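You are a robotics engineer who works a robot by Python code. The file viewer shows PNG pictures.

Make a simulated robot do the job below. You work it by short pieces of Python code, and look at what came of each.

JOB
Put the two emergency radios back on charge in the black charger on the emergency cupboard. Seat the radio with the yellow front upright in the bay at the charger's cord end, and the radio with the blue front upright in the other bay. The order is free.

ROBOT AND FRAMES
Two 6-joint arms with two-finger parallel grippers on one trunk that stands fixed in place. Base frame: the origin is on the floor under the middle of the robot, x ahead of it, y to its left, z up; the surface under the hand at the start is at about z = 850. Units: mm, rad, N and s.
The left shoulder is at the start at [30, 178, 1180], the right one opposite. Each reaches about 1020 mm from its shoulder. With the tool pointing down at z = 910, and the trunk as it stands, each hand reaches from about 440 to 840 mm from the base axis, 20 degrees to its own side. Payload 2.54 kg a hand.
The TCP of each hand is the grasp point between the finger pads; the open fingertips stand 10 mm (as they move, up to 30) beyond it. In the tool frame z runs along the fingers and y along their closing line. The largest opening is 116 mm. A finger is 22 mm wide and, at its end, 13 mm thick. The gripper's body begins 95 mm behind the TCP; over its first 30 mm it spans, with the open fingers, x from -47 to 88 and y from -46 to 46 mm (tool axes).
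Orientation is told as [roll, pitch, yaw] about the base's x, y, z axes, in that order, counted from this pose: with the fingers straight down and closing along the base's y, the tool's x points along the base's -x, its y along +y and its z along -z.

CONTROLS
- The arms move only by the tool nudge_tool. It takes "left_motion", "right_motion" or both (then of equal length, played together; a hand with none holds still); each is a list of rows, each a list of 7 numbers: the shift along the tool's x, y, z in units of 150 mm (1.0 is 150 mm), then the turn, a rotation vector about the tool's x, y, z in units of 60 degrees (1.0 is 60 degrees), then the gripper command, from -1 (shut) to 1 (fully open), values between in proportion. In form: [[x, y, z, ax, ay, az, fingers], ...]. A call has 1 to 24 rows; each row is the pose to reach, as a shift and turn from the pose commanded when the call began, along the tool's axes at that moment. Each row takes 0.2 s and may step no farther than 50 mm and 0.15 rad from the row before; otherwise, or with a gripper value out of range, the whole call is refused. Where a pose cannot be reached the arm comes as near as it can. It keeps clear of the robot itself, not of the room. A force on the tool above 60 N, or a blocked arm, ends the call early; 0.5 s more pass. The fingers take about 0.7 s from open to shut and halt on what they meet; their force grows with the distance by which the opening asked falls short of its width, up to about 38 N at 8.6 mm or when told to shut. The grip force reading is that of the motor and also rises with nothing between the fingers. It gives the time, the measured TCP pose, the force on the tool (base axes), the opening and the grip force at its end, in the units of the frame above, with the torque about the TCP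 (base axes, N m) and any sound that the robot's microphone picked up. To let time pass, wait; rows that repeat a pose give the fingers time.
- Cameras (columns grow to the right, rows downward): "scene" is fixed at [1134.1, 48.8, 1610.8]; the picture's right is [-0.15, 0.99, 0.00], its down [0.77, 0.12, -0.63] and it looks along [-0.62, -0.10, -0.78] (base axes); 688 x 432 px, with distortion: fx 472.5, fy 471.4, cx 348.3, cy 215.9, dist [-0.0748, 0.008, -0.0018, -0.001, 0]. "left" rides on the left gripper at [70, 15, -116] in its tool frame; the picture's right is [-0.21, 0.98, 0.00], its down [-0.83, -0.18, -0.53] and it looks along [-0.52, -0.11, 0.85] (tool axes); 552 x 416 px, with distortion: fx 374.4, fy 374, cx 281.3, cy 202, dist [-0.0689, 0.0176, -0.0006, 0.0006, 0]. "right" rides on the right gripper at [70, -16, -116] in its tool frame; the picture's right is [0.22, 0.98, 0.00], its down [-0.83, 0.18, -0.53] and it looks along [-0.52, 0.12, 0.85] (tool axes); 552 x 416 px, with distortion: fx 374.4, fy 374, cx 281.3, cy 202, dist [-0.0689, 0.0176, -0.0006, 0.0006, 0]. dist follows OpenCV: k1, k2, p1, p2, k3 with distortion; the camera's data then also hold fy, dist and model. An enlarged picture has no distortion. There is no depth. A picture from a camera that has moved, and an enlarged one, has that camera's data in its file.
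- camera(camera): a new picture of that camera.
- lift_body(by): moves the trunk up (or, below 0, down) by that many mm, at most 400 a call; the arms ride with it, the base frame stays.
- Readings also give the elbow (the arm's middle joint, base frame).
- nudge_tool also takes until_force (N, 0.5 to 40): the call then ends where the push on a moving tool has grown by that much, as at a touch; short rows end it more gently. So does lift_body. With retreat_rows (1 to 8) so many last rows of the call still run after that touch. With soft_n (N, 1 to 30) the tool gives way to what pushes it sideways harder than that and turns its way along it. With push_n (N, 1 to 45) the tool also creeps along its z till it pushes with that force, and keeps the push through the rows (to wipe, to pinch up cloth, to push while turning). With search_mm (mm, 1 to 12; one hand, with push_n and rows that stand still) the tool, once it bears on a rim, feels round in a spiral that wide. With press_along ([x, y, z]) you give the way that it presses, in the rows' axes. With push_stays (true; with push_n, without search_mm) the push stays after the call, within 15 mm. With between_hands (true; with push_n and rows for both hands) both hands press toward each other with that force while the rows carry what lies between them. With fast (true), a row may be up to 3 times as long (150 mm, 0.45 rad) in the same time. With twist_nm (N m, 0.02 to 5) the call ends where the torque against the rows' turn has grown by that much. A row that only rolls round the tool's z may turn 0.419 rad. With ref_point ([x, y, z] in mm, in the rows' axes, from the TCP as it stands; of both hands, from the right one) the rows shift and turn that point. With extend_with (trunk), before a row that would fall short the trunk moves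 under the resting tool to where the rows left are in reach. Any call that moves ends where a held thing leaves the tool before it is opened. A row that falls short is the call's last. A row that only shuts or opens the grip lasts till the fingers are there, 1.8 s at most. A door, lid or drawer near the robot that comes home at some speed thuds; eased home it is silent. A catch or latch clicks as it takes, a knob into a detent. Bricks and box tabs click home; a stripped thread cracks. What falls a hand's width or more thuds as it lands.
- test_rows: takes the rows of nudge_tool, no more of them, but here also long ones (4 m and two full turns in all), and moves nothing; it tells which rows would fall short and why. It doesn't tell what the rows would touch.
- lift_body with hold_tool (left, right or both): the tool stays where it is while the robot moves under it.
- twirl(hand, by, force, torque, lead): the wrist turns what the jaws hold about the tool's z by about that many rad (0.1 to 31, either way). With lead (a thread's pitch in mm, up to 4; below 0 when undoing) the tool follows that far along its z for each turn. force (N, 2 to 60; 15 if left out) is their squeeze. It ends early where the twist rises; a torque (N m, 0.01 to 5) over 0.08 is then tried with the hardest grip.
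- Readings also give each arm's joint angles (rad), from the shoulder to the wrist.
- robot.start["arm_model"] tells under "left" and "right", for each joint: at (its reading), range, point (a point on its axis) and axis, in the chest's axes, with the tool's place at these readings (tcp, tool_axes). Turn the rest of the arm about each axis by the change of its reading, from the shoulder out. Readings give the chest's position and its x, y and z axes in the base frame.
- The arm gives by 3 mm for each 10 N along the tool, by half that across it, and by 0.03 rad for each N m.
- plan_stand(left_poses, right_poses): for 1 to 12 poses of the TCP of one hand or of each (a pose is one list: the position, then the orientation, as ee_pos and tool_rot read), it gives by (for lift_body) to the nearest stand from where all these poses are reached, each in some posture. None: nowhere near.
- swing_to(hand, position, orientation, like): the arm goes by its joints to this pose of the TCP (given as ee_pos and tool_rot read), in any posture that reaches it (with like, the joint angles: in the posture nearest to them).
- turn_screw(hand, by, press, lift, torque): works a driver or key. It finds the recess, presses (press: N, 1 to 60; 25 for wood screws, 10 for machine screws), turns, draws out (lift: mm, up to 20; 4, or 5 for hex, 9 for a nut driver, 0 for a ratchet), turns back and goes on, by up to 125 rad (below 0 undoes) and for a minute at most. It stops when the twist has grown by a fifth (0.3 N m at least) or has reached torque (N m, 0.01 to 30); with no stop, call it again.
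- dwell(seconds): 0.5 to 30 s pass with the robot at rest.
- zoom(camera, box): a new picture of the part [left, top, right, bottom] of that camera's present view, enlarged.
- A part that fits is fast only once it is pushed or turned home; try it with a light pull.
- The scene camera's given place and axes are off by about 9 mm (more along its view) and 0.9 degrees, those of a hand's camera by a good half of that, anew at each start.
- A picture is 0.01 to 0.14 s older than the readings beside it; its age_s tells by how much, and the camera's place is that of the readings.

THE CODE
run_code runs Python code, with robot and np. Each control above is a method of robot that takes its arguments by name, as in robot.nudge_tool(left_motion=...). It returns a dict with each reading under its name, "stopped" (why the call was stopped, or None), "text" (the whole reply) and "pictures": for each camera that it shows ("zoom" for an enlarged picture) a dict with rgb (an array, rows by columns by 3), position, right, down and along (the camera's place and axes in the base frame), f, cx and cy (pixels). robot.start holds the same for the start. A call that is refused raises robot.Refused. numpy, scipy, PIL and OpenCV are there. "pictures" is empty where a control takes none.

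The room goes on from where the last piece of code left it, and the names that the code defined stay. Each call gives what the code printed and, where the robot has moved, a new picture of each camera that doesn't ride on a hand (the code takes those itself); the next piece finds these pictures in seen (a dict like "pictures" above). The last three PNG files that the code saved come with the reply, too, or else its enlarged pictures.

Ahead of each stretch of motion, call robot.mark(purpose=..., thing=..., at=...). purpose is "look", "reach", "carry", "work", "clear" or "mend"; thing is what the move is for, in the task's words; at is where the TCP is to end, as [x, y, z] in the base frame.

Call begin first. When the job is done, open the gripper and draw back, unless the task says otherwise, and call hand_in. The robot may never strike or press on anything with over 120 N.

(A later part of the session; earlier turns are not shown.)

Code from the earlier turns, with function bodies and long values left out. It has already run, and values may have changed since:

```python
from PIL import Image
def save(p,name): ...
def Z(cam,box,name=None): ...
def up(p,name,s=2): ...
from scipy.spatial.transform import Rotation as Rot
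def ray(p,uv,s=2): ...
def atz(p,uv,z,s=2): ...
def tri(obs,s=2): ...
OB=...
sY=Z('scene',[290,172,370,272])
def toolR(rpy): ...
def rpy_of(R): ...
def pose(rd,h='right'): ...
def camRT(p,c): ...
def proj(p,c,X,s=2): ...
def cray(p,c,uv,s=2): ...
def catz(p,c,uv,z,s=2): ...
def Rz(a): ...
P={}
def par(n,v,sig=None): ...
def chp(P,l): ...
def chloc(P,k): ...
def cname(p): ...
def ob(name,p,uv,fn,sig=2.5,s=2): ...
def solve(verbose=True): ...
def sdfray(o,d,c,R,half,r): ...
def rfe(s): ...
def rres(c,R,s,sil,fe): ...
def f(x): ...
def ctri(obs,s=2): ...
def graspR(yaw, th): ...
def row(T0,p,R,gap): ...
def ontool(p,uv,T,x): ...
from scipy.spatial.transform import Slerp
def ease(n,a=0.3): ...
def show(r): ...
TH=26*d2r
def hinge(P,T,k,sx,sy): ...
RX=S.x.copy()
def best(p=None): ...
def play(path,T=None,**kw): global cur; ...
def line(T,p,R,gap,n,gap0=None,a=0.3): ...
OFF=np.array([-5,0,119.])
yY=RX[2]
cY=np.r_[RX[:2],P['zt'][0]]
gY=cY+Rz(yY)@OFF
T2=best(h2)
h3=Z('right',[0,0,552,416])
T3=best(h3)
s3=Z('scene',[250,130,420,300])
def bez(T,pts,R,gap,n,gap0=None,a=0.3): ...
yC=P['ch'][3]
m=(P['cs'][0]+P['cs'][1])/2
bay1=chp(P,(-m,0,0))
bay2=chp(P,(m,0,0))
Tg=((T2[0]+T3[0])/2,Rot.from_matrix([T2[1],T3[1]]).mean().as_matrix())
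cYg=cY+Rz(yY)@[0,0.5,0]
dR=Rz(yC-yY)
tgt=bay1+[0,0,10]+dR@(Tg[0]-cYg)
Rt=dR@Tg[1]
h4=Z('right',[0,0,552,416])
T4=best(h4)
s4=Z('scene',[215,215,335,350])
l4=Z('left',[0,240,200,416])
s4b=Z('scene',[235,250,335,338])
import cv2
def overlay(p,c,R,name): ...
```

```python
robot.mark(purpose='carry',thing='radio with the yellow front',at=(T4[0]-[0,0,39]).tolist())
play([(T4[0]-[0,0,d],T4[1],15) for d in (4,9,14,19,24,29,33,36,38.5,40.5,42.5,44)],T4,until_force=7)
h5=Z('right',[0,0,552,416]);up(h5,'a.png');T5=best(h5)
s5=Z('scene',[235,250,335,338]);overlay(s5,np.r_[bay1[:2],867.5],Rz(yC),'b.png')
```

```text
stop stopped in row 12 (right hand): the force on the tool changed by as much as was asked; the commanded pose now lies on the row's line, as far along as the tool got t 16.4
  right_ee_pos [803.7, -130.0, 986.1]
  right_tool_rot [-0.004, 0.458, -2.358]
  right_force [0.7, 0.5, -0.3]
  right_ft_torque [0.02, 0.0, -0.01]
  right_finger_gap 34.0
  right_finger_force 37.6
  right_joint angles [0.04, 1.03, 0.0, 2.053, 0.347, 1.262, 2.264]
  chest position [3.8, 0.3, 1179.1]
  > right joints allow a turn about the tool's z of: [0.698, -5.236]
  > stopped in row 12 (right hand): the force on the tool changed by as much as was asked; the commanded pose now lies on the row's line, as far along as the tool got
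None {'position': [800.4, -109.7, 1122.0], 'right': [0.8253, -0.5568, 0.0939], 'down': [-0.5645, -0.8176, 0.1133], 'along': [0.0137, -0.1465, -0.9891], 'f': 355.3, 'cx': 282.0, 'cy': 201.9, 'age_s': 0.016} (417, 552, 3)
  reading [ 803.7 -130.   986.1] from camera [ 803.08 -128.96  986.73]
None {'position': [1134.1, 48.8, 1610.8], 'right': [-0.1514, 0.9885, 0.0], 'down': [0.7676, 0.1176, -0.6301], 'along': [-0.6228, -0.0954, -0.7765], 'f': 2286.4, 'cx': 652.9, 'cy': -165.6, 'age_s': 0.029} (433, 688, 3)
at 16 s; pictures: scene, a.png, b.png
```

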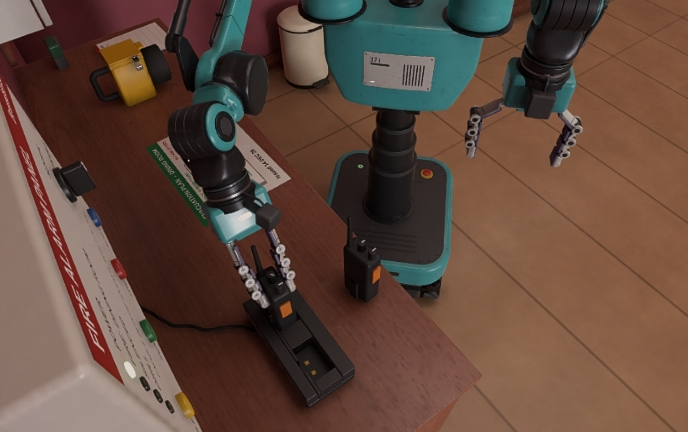

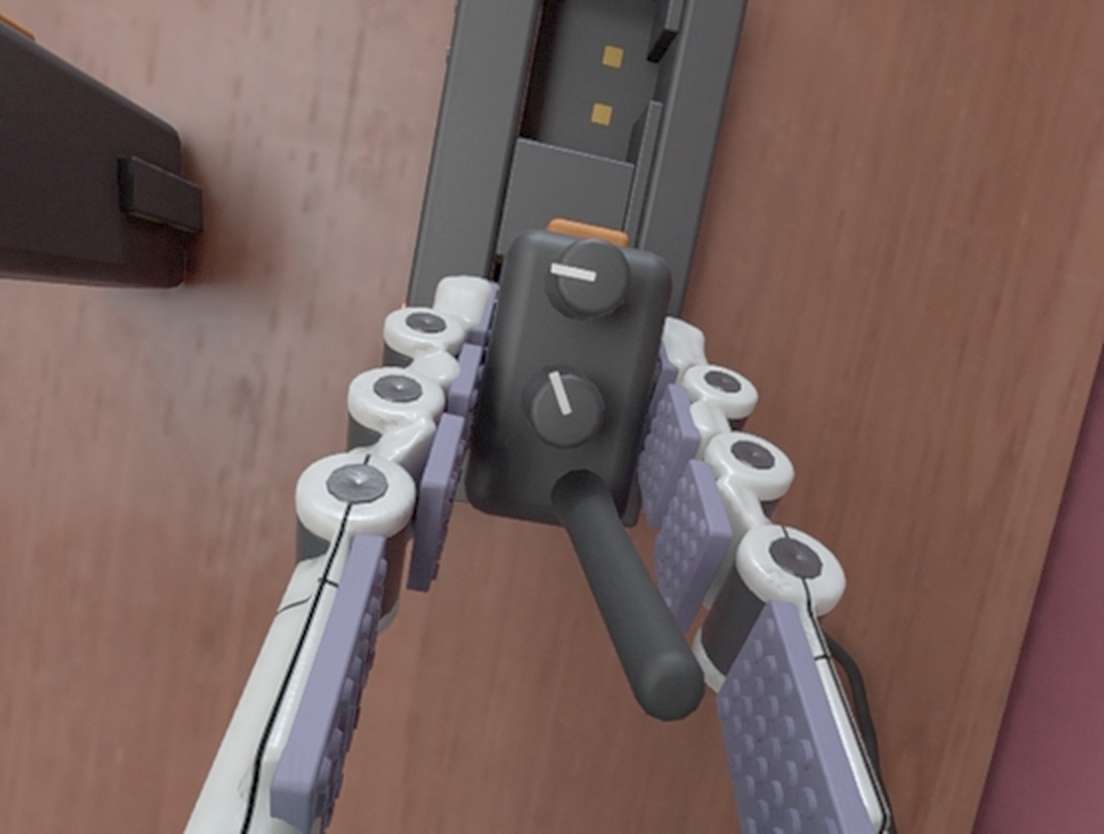

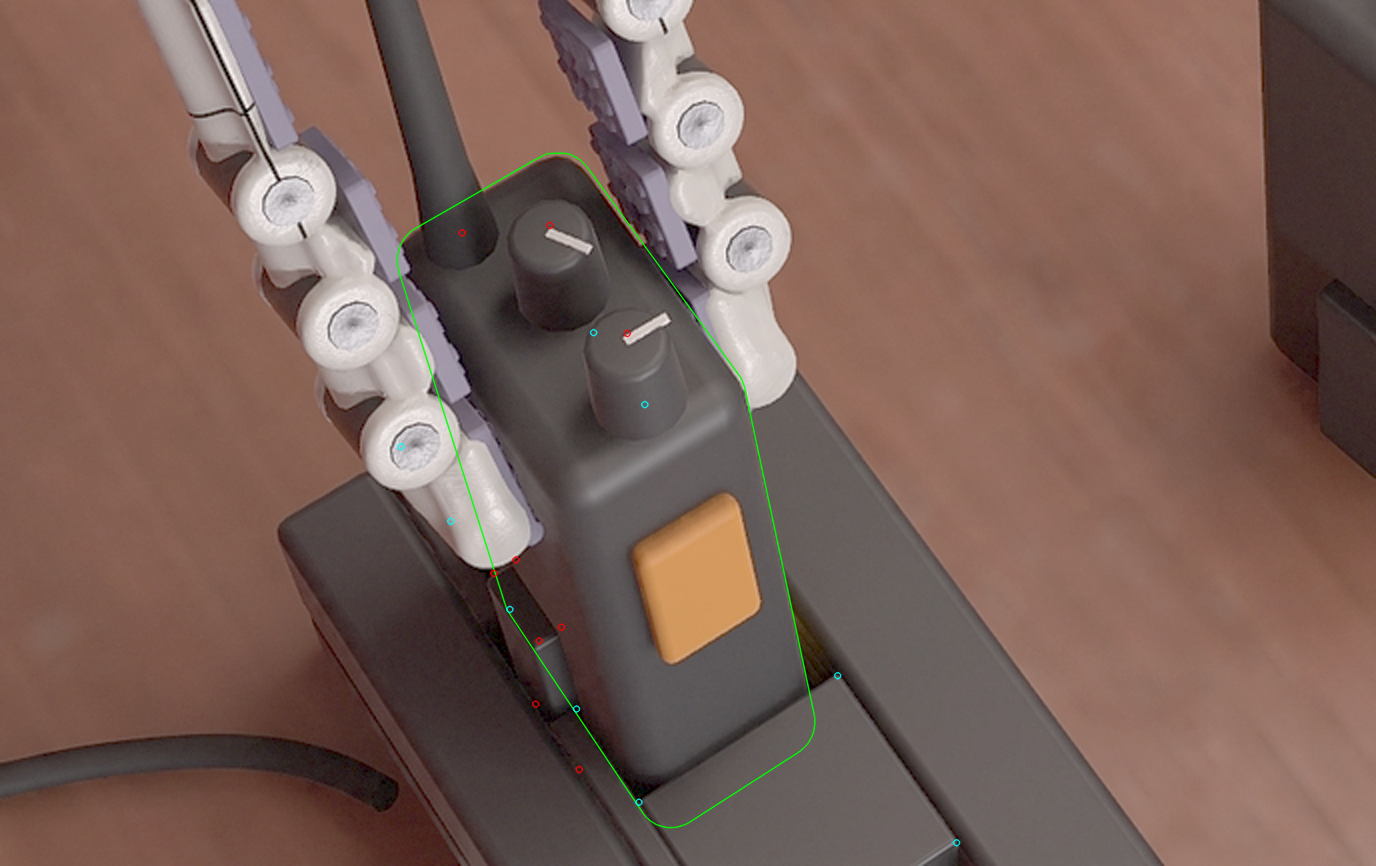

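```python
back=T5[0]-T5[1][:,2]*125
robot.mark(purpose='clear',thing='radio with the yellow front',at=back.tolist())
play([(T5[0],T5[1],45),(T5[0],T5[1],62)]+line(T5,back,T5[1],70,7),T5)
h6=Z('right',[0,0,552,416]);up(h6,'a.png');T6=best(h6)
s6=Z('scene',[225,200,400,410]);up(s6,'b.png')
```

```text
stop None t 19.3
  right_ee_pos [764.1, -168.1, 1098.2]
  right_tool_rot [0.0, 0.456, -2.352]
  right_force [-0.6, -0.1, 0.9]
  right_ft_torque [-0.01, 0.0, 0.02]
  right_finger_gap 69.7
  right_finger_force 0.1
  right_joint angles [0.101, 0.78, 0.0, 1.909, 0.367, 1.288, 2.197]
  chest position [3.5, 0.2, 1179.2]
  > right joints allow a turn about the tool's z of: [0.698, -5.061]
None {'position': [760.6, -148.2, 1233.6], 'right': [0.8302, -0.55, 0.0916], 'down': [-0.5575, -0.8222, 0.1149], 'along': [0.0122, -0.1465, -0.9892], 'f': 355.3, 'cx': 282.0, 'cy': 201.9, 'age_s': 0.045} (417, 552, 3)
  reading [ 764.1 -168.1 1098.2] from camera [ 763.52 -167.98 1098.41]
None {'position': [1134.1, 48.8, 1610.8], 'right': [-0.1514, 0.9885, 0.0], 'down': [0.7676, 0.1176, -0.6301], 'along': [-0.6228, -0.0954, -0.7765], 'f': 954.1, 'cx': 417.6, 'cy': 32.1, 'age_s': 0.024} (433, 688, 3)
at 19 s; pictures: scene, a.png, b.png
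```

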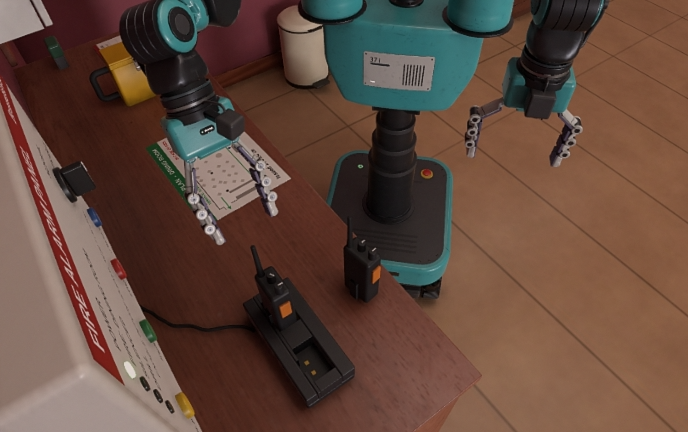

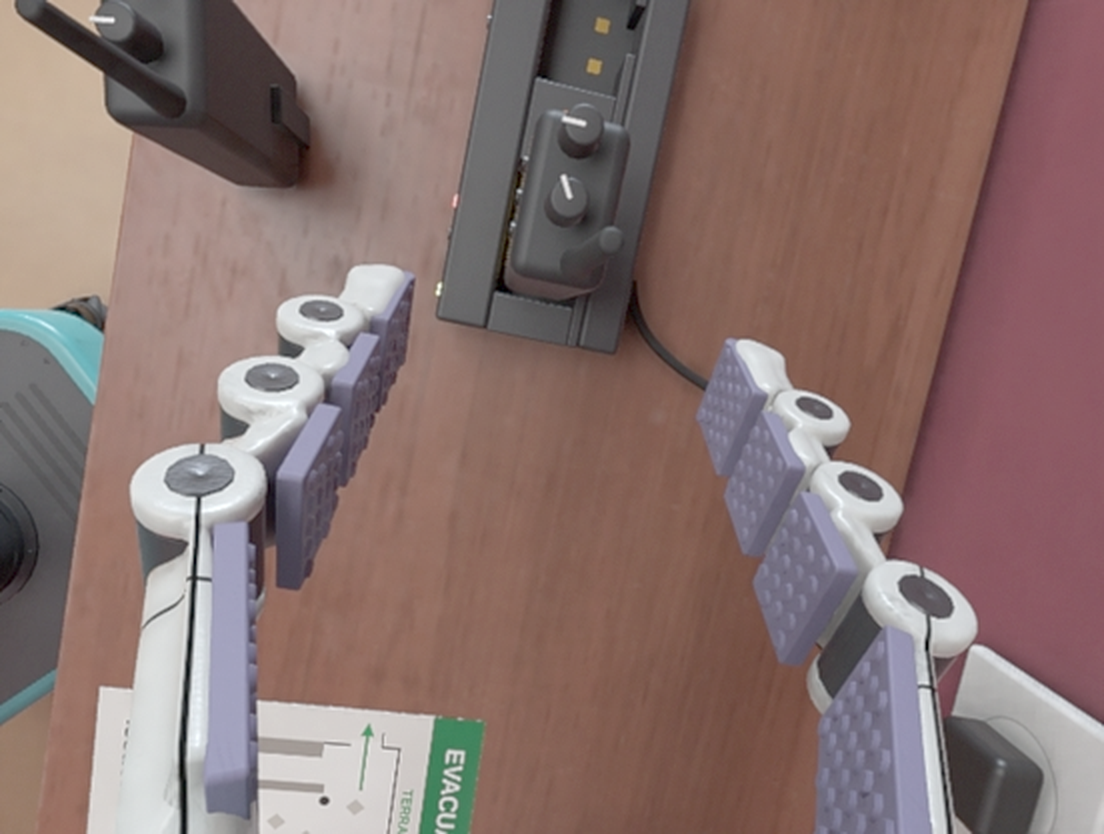

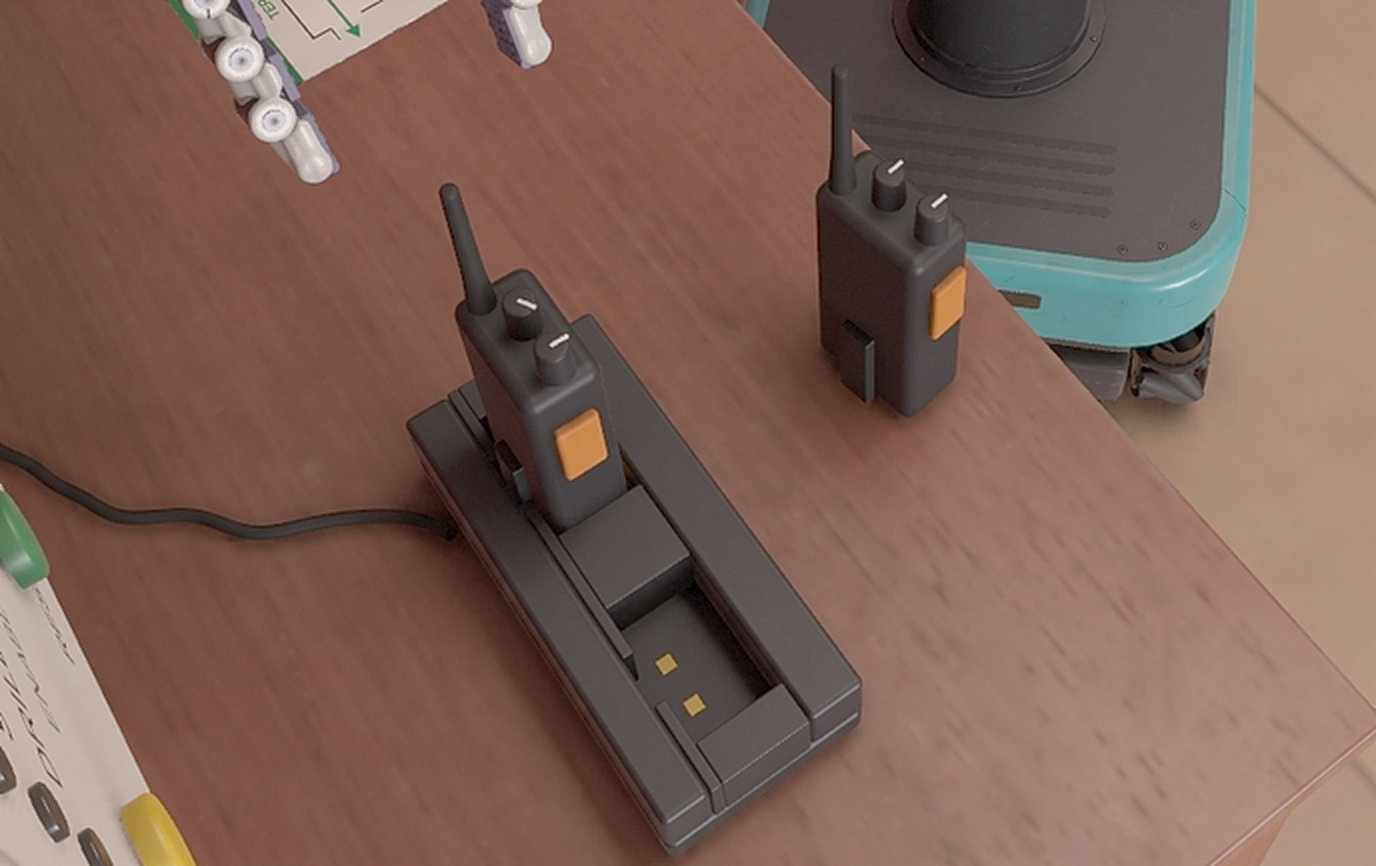

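```python
yB=RX[5];cB=np.r_[RX[3:5],P['zt'][0]]
gB=cB+Rz(yB)@OFF;RB=graspR(yB,TH)
def antenna(c,y): return np.array([c+Rz(y)@[-21.2,-6.2,z] for z in np.linspace(126,198.5,20)]),np.linspace(6.5,4,20)
def clear(path,T,ant):
    W=[(T[0],T[1],path[0][2])]+path;bestd=(1e9,)
    for i in range(len(W)-1):
        for s in np.linspace(0,1,6):
            p=W[i][0]*(1-s)+W[i+1][0]*s;R=W[i+1][1];g=max(34,W[i+1][2])/2
            q=(ant[0]-p)@R;q[:,1]=abs(q[:,1])
            for nm,lo,hi in [('finger',(-14,g,-62),(14,g+24,28)),('link',(-14,g-12,-100),(14,g+24,-62)),('body',(-47,-50,-220),(88,50,-95))]:
                d=(np.linalg.norm(np.maximum(np.maximum(np.array(lo)-q,q-np.array(hi)),0),axis=1)-ant[1]).min()
                if d<bestd[0]: bestd=(round(d,1),nm,i)
    return bestd
aY=antenna(np.r_[bay1[:2]+[0.7,-0.5],867.5],yC);aB=antenna(cB,yB)
c1=gB-RB[:,2]*165;c2=gB-RB[:,2]*150
pathB=bez(T6,[c1,c1,c2,gB],RB,70,15)
print(clear(pathB,T6,aY),clear(pathB,T6,aB))
for w in pathB: print(RB.T@(w[0]-gB))
tg2=bay2+[0,0,10]+Rz(yC)@OFF
pathC=bez((gB,RB),[gB+[0,0,90],tg2+[0,0,35],tg2],graspR(yC,TH),15,14)
print(clear(pathC,(gB,RB),aY),clear(pathC+[(tg2-[0,0,41],graspR(yC,TH),15)],(gB,RB),aY))
hB=Z('right',[0,0,170,110]);overlay(hB,cB,Rz(yB),'a.png')
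```

```text
(np.float64(16.6), 'finger', 3) (np.float64(12.2), 'link', 14)
[ -36.91  129.48 -160.74]
[ -34.44  120.81 -161.03]
[ -30.32  106.35 -161.49]
[ -24.55   86.12 -162.09]
[ -17.34   60.82 -162.57]
[  -9.92   34.81 -161.8 ]
[  -3.01   10.58 -153.44]
[  -0.53    1.85 -128.5 ]
[  -0.11    0.39 -101.49]
[ -0.02   0.07 -74.42]
[ -0.     0.01 -48.11]
[ -0.     0.   -27.06]
[ -0.     0.   -12.03]
[-0.    0.   -3.01]
[0. 0. 0.]
(np.float64(36.6), 'body', 13) (np.float64(18.0), 'body', 14)
None {'position': [760.6, -148.2, 1233.6], 'right': [0.8302, -0.55, 0.0916], 'down': [-0.5575, -0.8222, 0.1149], 'along': [0.0122, -0.1465, -0.9892], 'f': 1124.7, 'cx': 889.8, 'cy': 667.4, 'age_s': 0.045} (417, 552, 3)
at 19 s; pictures: a.png
```

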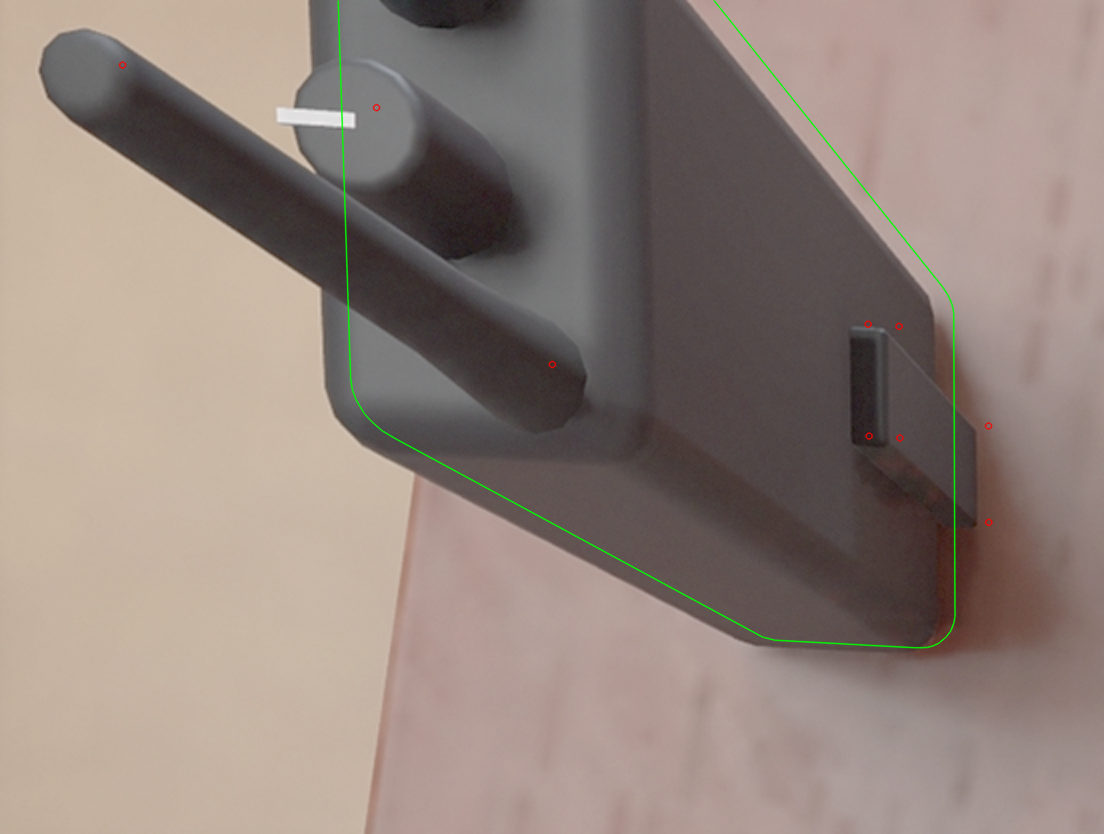

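```python
for nm,X,uv in [('led',P['led'],(439,289)),('p1',np.r_[P['p1'],851.8],(100,687)),('p2',np.r_[P['p2'],851.8],(484,721)),('p4',np.r_[P['p4'],851.8],(324,800)),('M3',chp(P,chloc(P,'M3')),(537,77)),('A2',chp(P,chloc(P,'A2')),(489,327)),('Bk1',cB+Rz(yB)@np.array(rfe(RX[6:])['k1']),(113,20))]:
    print(nm,proj(h6,P['right'],X),uv,catz(h6,P['right'],uv,X[2])-X)
for p,uvs in ((h4,{'r1':(192,233),'r2':(190,183),'r4':(242,244)}),(h5,{'r1':(137,218),'r2':(132,158),'r4':(203,234)})):
    for k,uv in uvs.items():
        X=cB+Rz(yB)@np.array(rfe(RX[6:])[k]);print(k,Rz(yB).T@(catz(p,P['right'],uv,X[2])-X))
overlay(Z('scene',[325,210,405,308]),cB,Rz(yB),'a.png')
```

```text
led [444.87 287.83] (439, 289) [-2.72  1.09  0.  ]
p1 [104.77 684.57] (100, 687) [-2.84  0.34  0.  ]
p2 [489.75 719.28] (484, 721) [-3.26  1.09  0.  ]
p4 [328.31 799.2 ] (324, 800) [-2.2   1.05  0.  ]
M3 [541.67  76.31] (537, 77) [-2.02  0.88  0.  ]
A2 [492.99 327.22] (489, 327) [-1.53  1.13  0.  ]
Bk1 [120.97  16.35] (113, 20) [-2.68  0.36  0.  ]
r1 [-4.13  1.23  0.  ]
r2 [-2.09  1.4   0.  ]
r4 [-2.73  0.92  0.  ]
r1 [-3.17  0.87  0.  ]
r2 [-0.93  1.64  0.  ]
r4 [-1.93  1.16  0.  ]
None {'position': [1134.1, 48.8, 1610.8], 'right': [-0.1514, 0.9885, 0.0], 'down': [0.7676, 0.1176, -0.6301], 'along': [-0.6228, -0.0954, -0.7765], 'f': 2074.4, 'cx': 269.9, 'cy': 25.8, 'age_s': 0.024} (433, 688, 3)
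at 19 s; pictures: a.png
```

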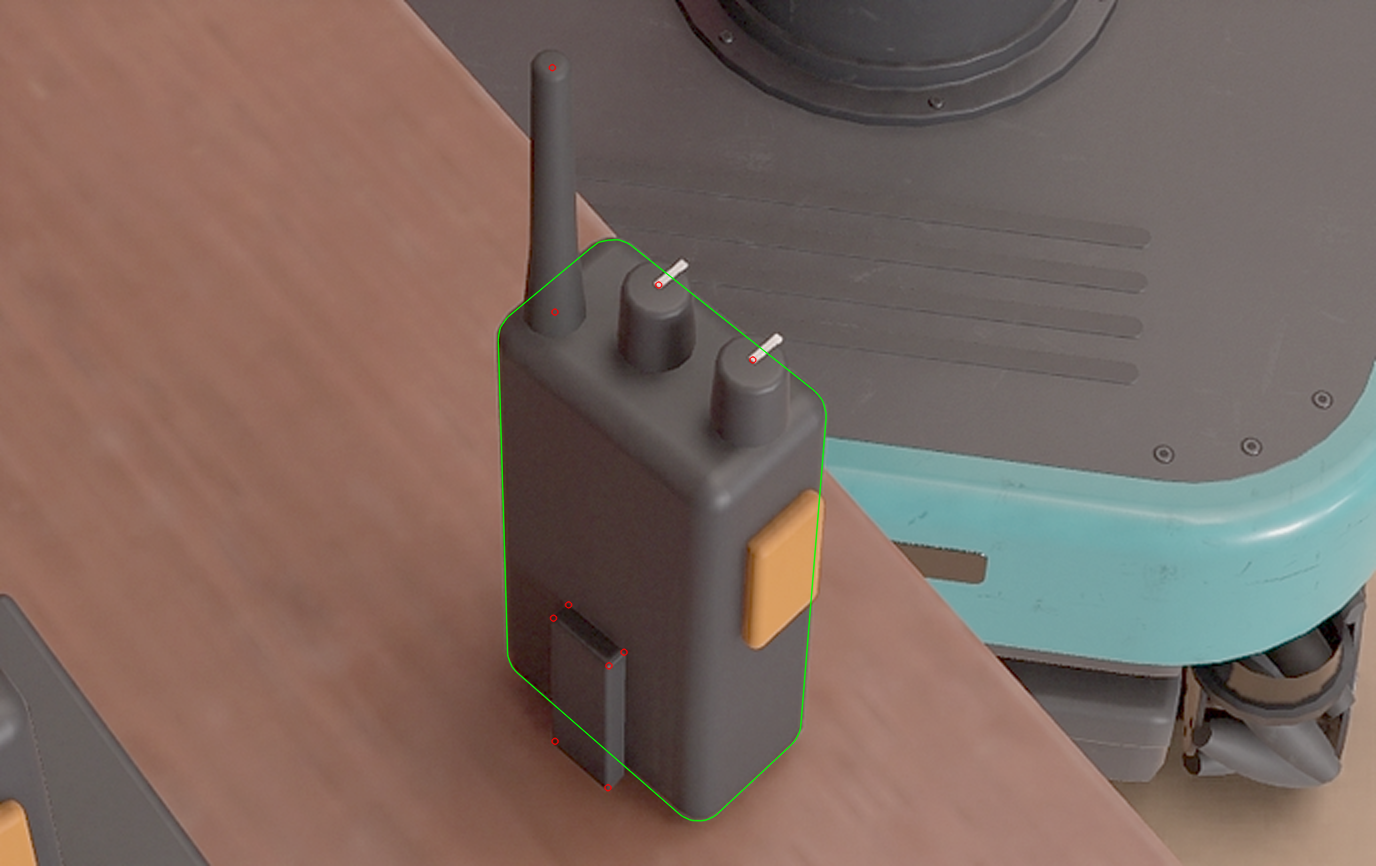

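```python
Ta=((T6[0]+back)/2,Rot.from_matrix([T4[1],T5[1],T6[1]]).mean().as_matrix())
robot.mark(purpose='reach',thing='radio with the blue front',at=gB.tolist())
play(bez(Ta,[c1,c1,c2,gB],RB,70,17),Ta);print(gB,np.round(rpy_of(RB),4).tolist())
h7=Z('right',[0,0,552,416]);up(h7,'a.png');T7=best(h7)
s7=Z('scene',[280,150,450,320]);up(s7,'b.png')
```

```text
stop None t 23.1
  right_ee_pos [717.4, -4.8, 970.4]
  right_tool_rot [0.002, 0.451, -2.188]
  right_force [0.2, 0.3, 1.1]
  right_ft_torque [-0.01, 0.0, -0.04]
  right_finger_gap 69.5
  right_finger_force 0.1
  right_joint angles [-0.138, 0.888, 0.0, 2.264, 0.337, 1.264, 2.272]
  chest position [3.5, 0.8, 1179.2]
  > right joints allow a turn about the tool's z of: [0.698, -5.236]
[716.28  -6.34 970.45] [0.0, 0.4538, -2.1882]
None {'position': [710.8, 14.6, 1105.4], 'right': [0.9073, -0.4094, 0.0956], 'down': [-0.4189, -0.8999, 0.1212], 'along': [0.0364, -0.15, -0.988], 'f': 355.3, 'cx': 282.0, 'cy': 201.9, 'age_s': 0.017} (417, 552, 3)
  reading [717.4  -4.8 970.4] from camera [716.7   -5.14 970.3 ]
None {'position': [1134.1, 48.8, 1610.8], 'right': [-0.1514, 0.9885, 0.0], 'down': [0.7676, 0.1176, -0.6301], 'along': [-0.6228, -0.0954, -0.7765], 'f': 1192.1, 'cx': 301.1, 'cy': 167.3, 'age_s': 0.03} (433, 688, 3)
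at 23 s; pictures: scene, a.png, b.png
```

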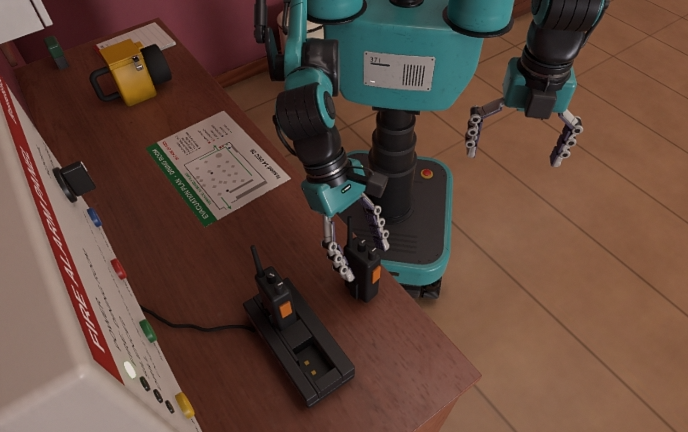

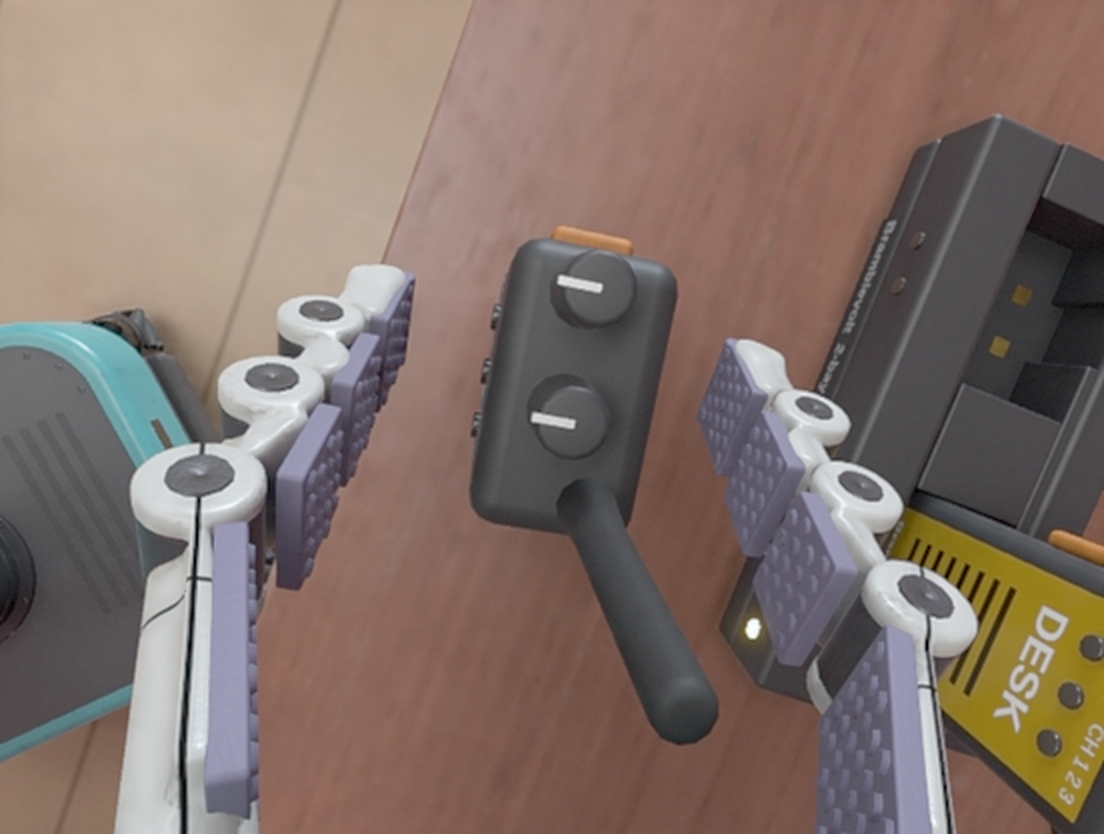

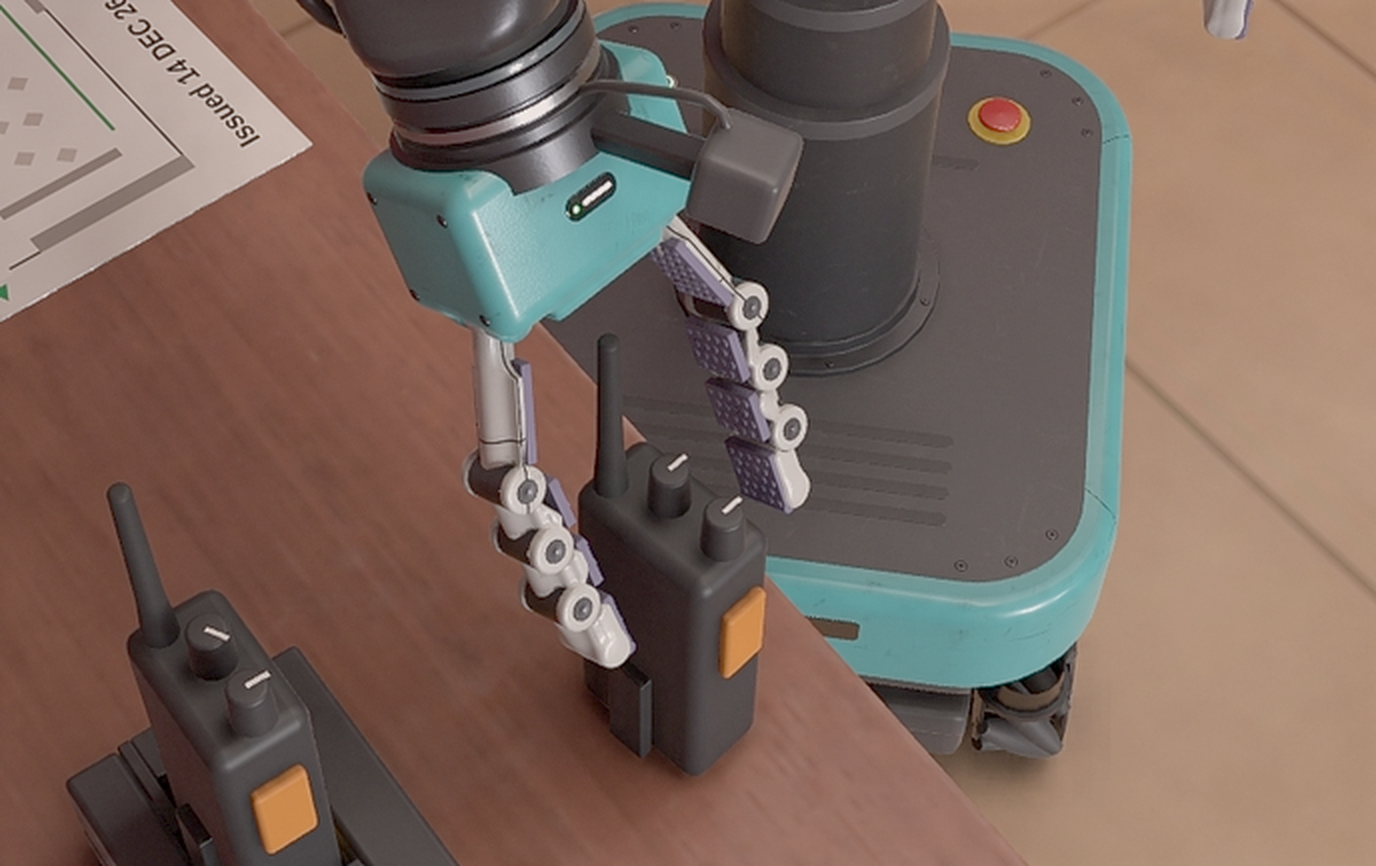

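```python
pc=T7[0]+T7[1]@[0,0.7,0]
robot.mark(purpose='reach',thing='radio with the blue front',at=pc.tolist())
play([(pc,T7[1],g) for g in (52,38,28,15)],T7)
h8=Z('right',[0,0,552,416]);up(h8,'a.png');T8=best(h8)
s8=Z('scene',[325,210,405,308]);overlay(s8,cB,Rz(yB),'b.png')
```

```text
stop None t 25.0
  right_ee_pos [716.9, -5.0, 970.6]
  right_tool_rot [0.008, 0.456, -2.187]
  right_force [0.0, -2.0, 2.6]
  right_ft_torque [-0.03, -0.04, -0.02]
  right_finger_gap 33.8
  right_finger_force 37.3
  right_joint angles [-0.136, 0.885, 0.0, 2.265, 0.339, 1.257, 2.271]
  chest position [4.0, -0.1, 1178.3]
  > right joints allow a turn about the tool's z of: [0.698, -5.236]
None {'position': [709.6, 13.6, 1105.7], 'right': [0.9063, -0.4104, 0.1009], 'down': [-0.4205, -0.8998, 0.1167], 'along': [0.043, -0.1482, -0.988], 'f': 355.3, 'cx': 282.0, 'cy': 201.9, 'age_s': 0.025} (417, 552, 3)
  reading [716.9  -5.  970.6] from camera [716.45  -6.02 970.62]
None {'position': [1134.1, 48.8, 1610.8], 'right': [-0.1514, 0.9885, 0.0], 'down': [0.7676, 0.1176, -0.6301], 'along': [-0.6228, -0.0954, -0.7765], 'f': 2074.4, 'cx': 269.9, 'cy': 25.8, 'age_s': 0.037} (433, 688, 3)
at 25 s; pictures: scene, a.png, b.png
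```

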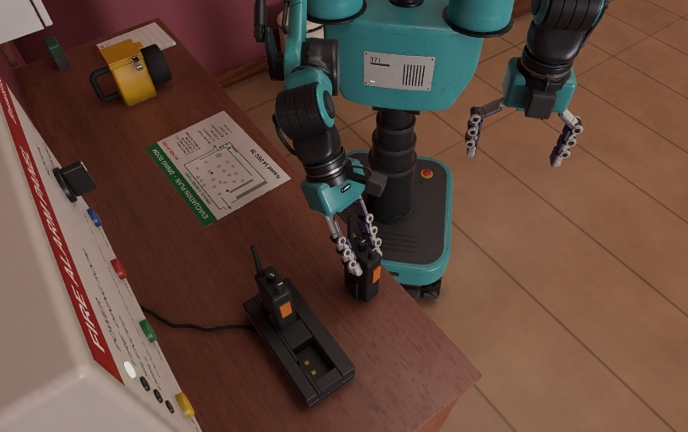

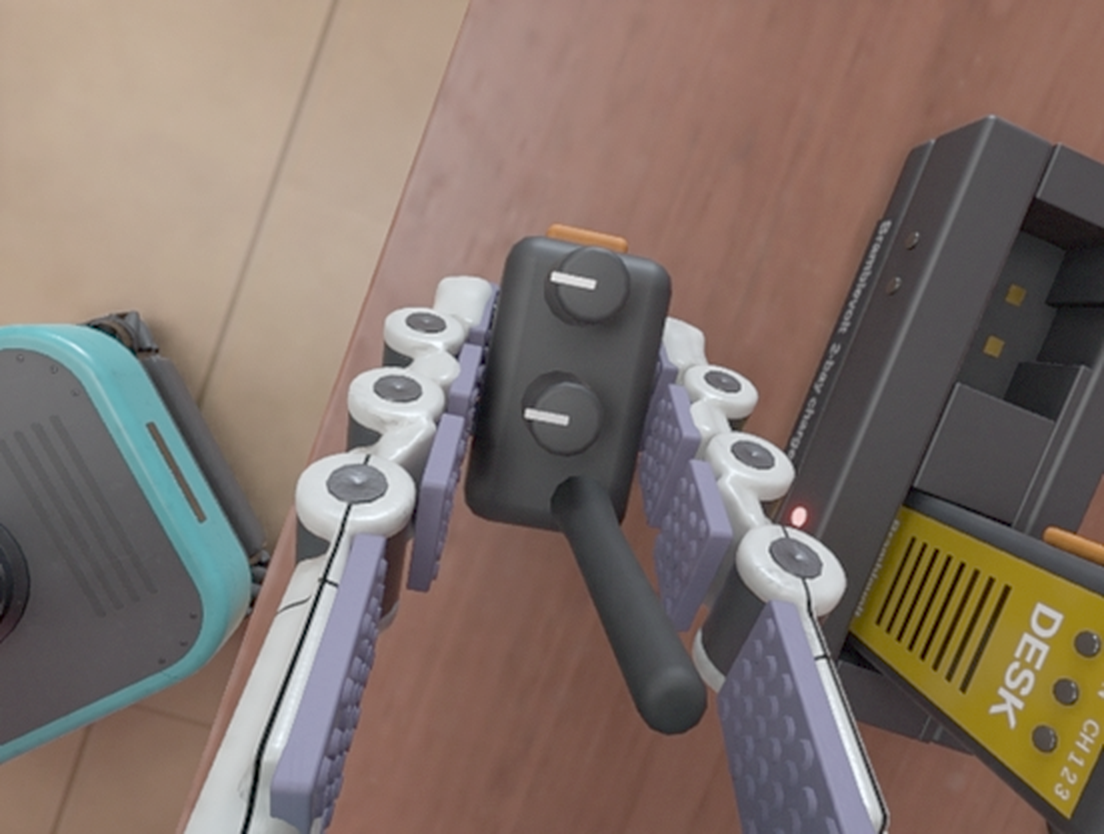

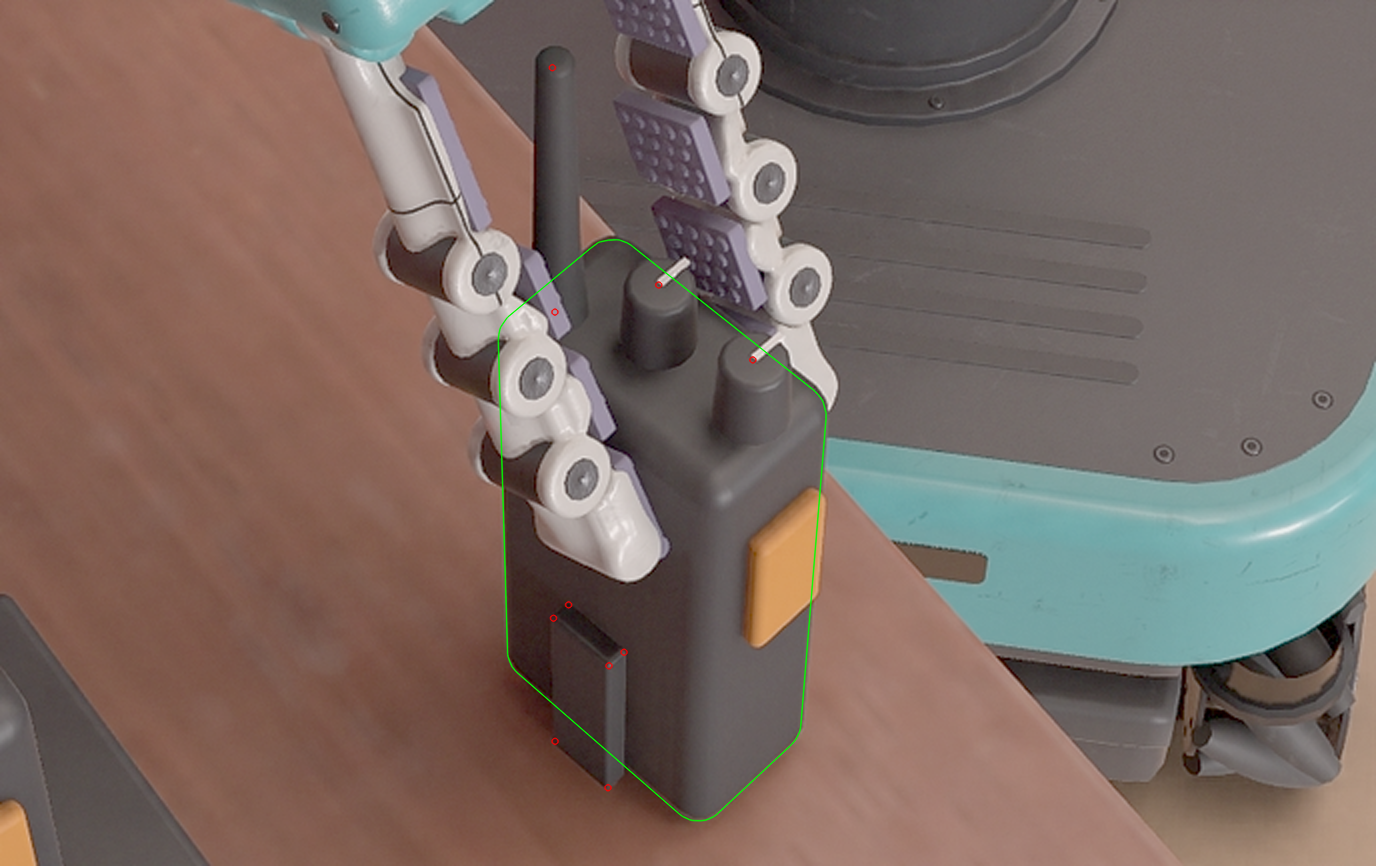

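```python
Tg=((pc+T8[0])/2,Rot.from_matrix([T7[1],T8[1],RB]).mean().as_matrix())
dR=Rz(yC-yB)
tgt=bay2+[0,0,10]+dR@(Tg[0]-cB)+[-0.5,0.5,0];Rt=dR@Tg[1]
pth=bez(Tg,[Tg[0]+[0,0,90],tgt+[0,0,35],tgt],Rt,15,15)
print(clear(pth+[(tgt-[0,0,41],Rt,15)],Tg,aY))
tr=robot.test_rows(right_motion=[row(Tg,*w) for w in pth+[(tgt-[0,0,44],Rt,15)]]);print(tr['text'])
if 'every row is in reach' in tr['text']:
    robot.mark(purpose='carry',thing='radio with the blue front',at=(tgt-[0,0,39]).tolist())
    play(pth,Tg);print(tgt,np.round(rpy_of(Rt),4).tolist())
    T9=best()
    s9=Z('scene',[245,270,365,385]);overlay(s9,bay2+[0,0,10],Rz(yC),'b.png')
    l9=Z('left',[50,280,210,416]);overlay(l9,bay2+[0,0,10],Rz(yC),'c.png')
    h9=Z('right',[0,0,552,416]);up(h9,'a.png')
```

```text
(np.float64(19.1), 'body', 15)
every row is in reach
stop None t 28.4
  right_ee_pos [874.8, -58.4, 1024.7]
  right_tool_rot [0.003, 0.452, -2.351]
  right_force [0.5, -0.4, -2.4]
  right_ft_torque [-0.01, -0.01, 0.04]
  right_finger_gap 33.8
  right_finger_force 37.3
  right_joint angles [-0.058, 1.293, 0.0, 1.653, 0.312, 1.236, 2.356]
  chest position [4.3, 1.1, 1178.8]
  > right joints allow a turn about the tool's z of: [0.524, -5.236]
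[ 874.25  -56.72 1025.24] [0.0033, 0.4536, -2.3535]
  reading [ 874.8  -58.4 1024.7] from camera [ 876.09  -57.52 1024.3 ]
None {'position': [1134.1, 48.8, 1610.8], 'right': [-0.1514, 0.9885, 0.0], 'down': [0.7676, 0.1176, -0.6301], 'along': [-0.6228, -0.0954, -0.7765], 'f': 1737.2, 'cx': 505.3, 'cy': -199.7, 'age_s': 0.018} (433, 688, 3)
None {'position': [512.5, 227.1, 1209.8], 'right': [0.214, 0.9769, -0.0013], 'down': [0.8269, -0.1804, 0.5326], 'along': [0.52, -0.1151, -0.8464], 'f': 1071.4, 'cx': 725.0, 'cy': -224.9, 'age_s': 0.023} (417, 552, 3)
None {'position': [873.3, -37.1, 1159.4], 'right': [0.8292, -0.5507, 0.0963], 'down': [-0.5589, -0.8205, 0.1202], 'along': [0.0128, -0.1534, -0.9881], 'f': 355.3, 'cx': 282.0, 'cy': 201.9, 'age_s': 0.039} (417, 552, 3)
at 28 s; pictures: scene, b.png, c.png, a.png
```

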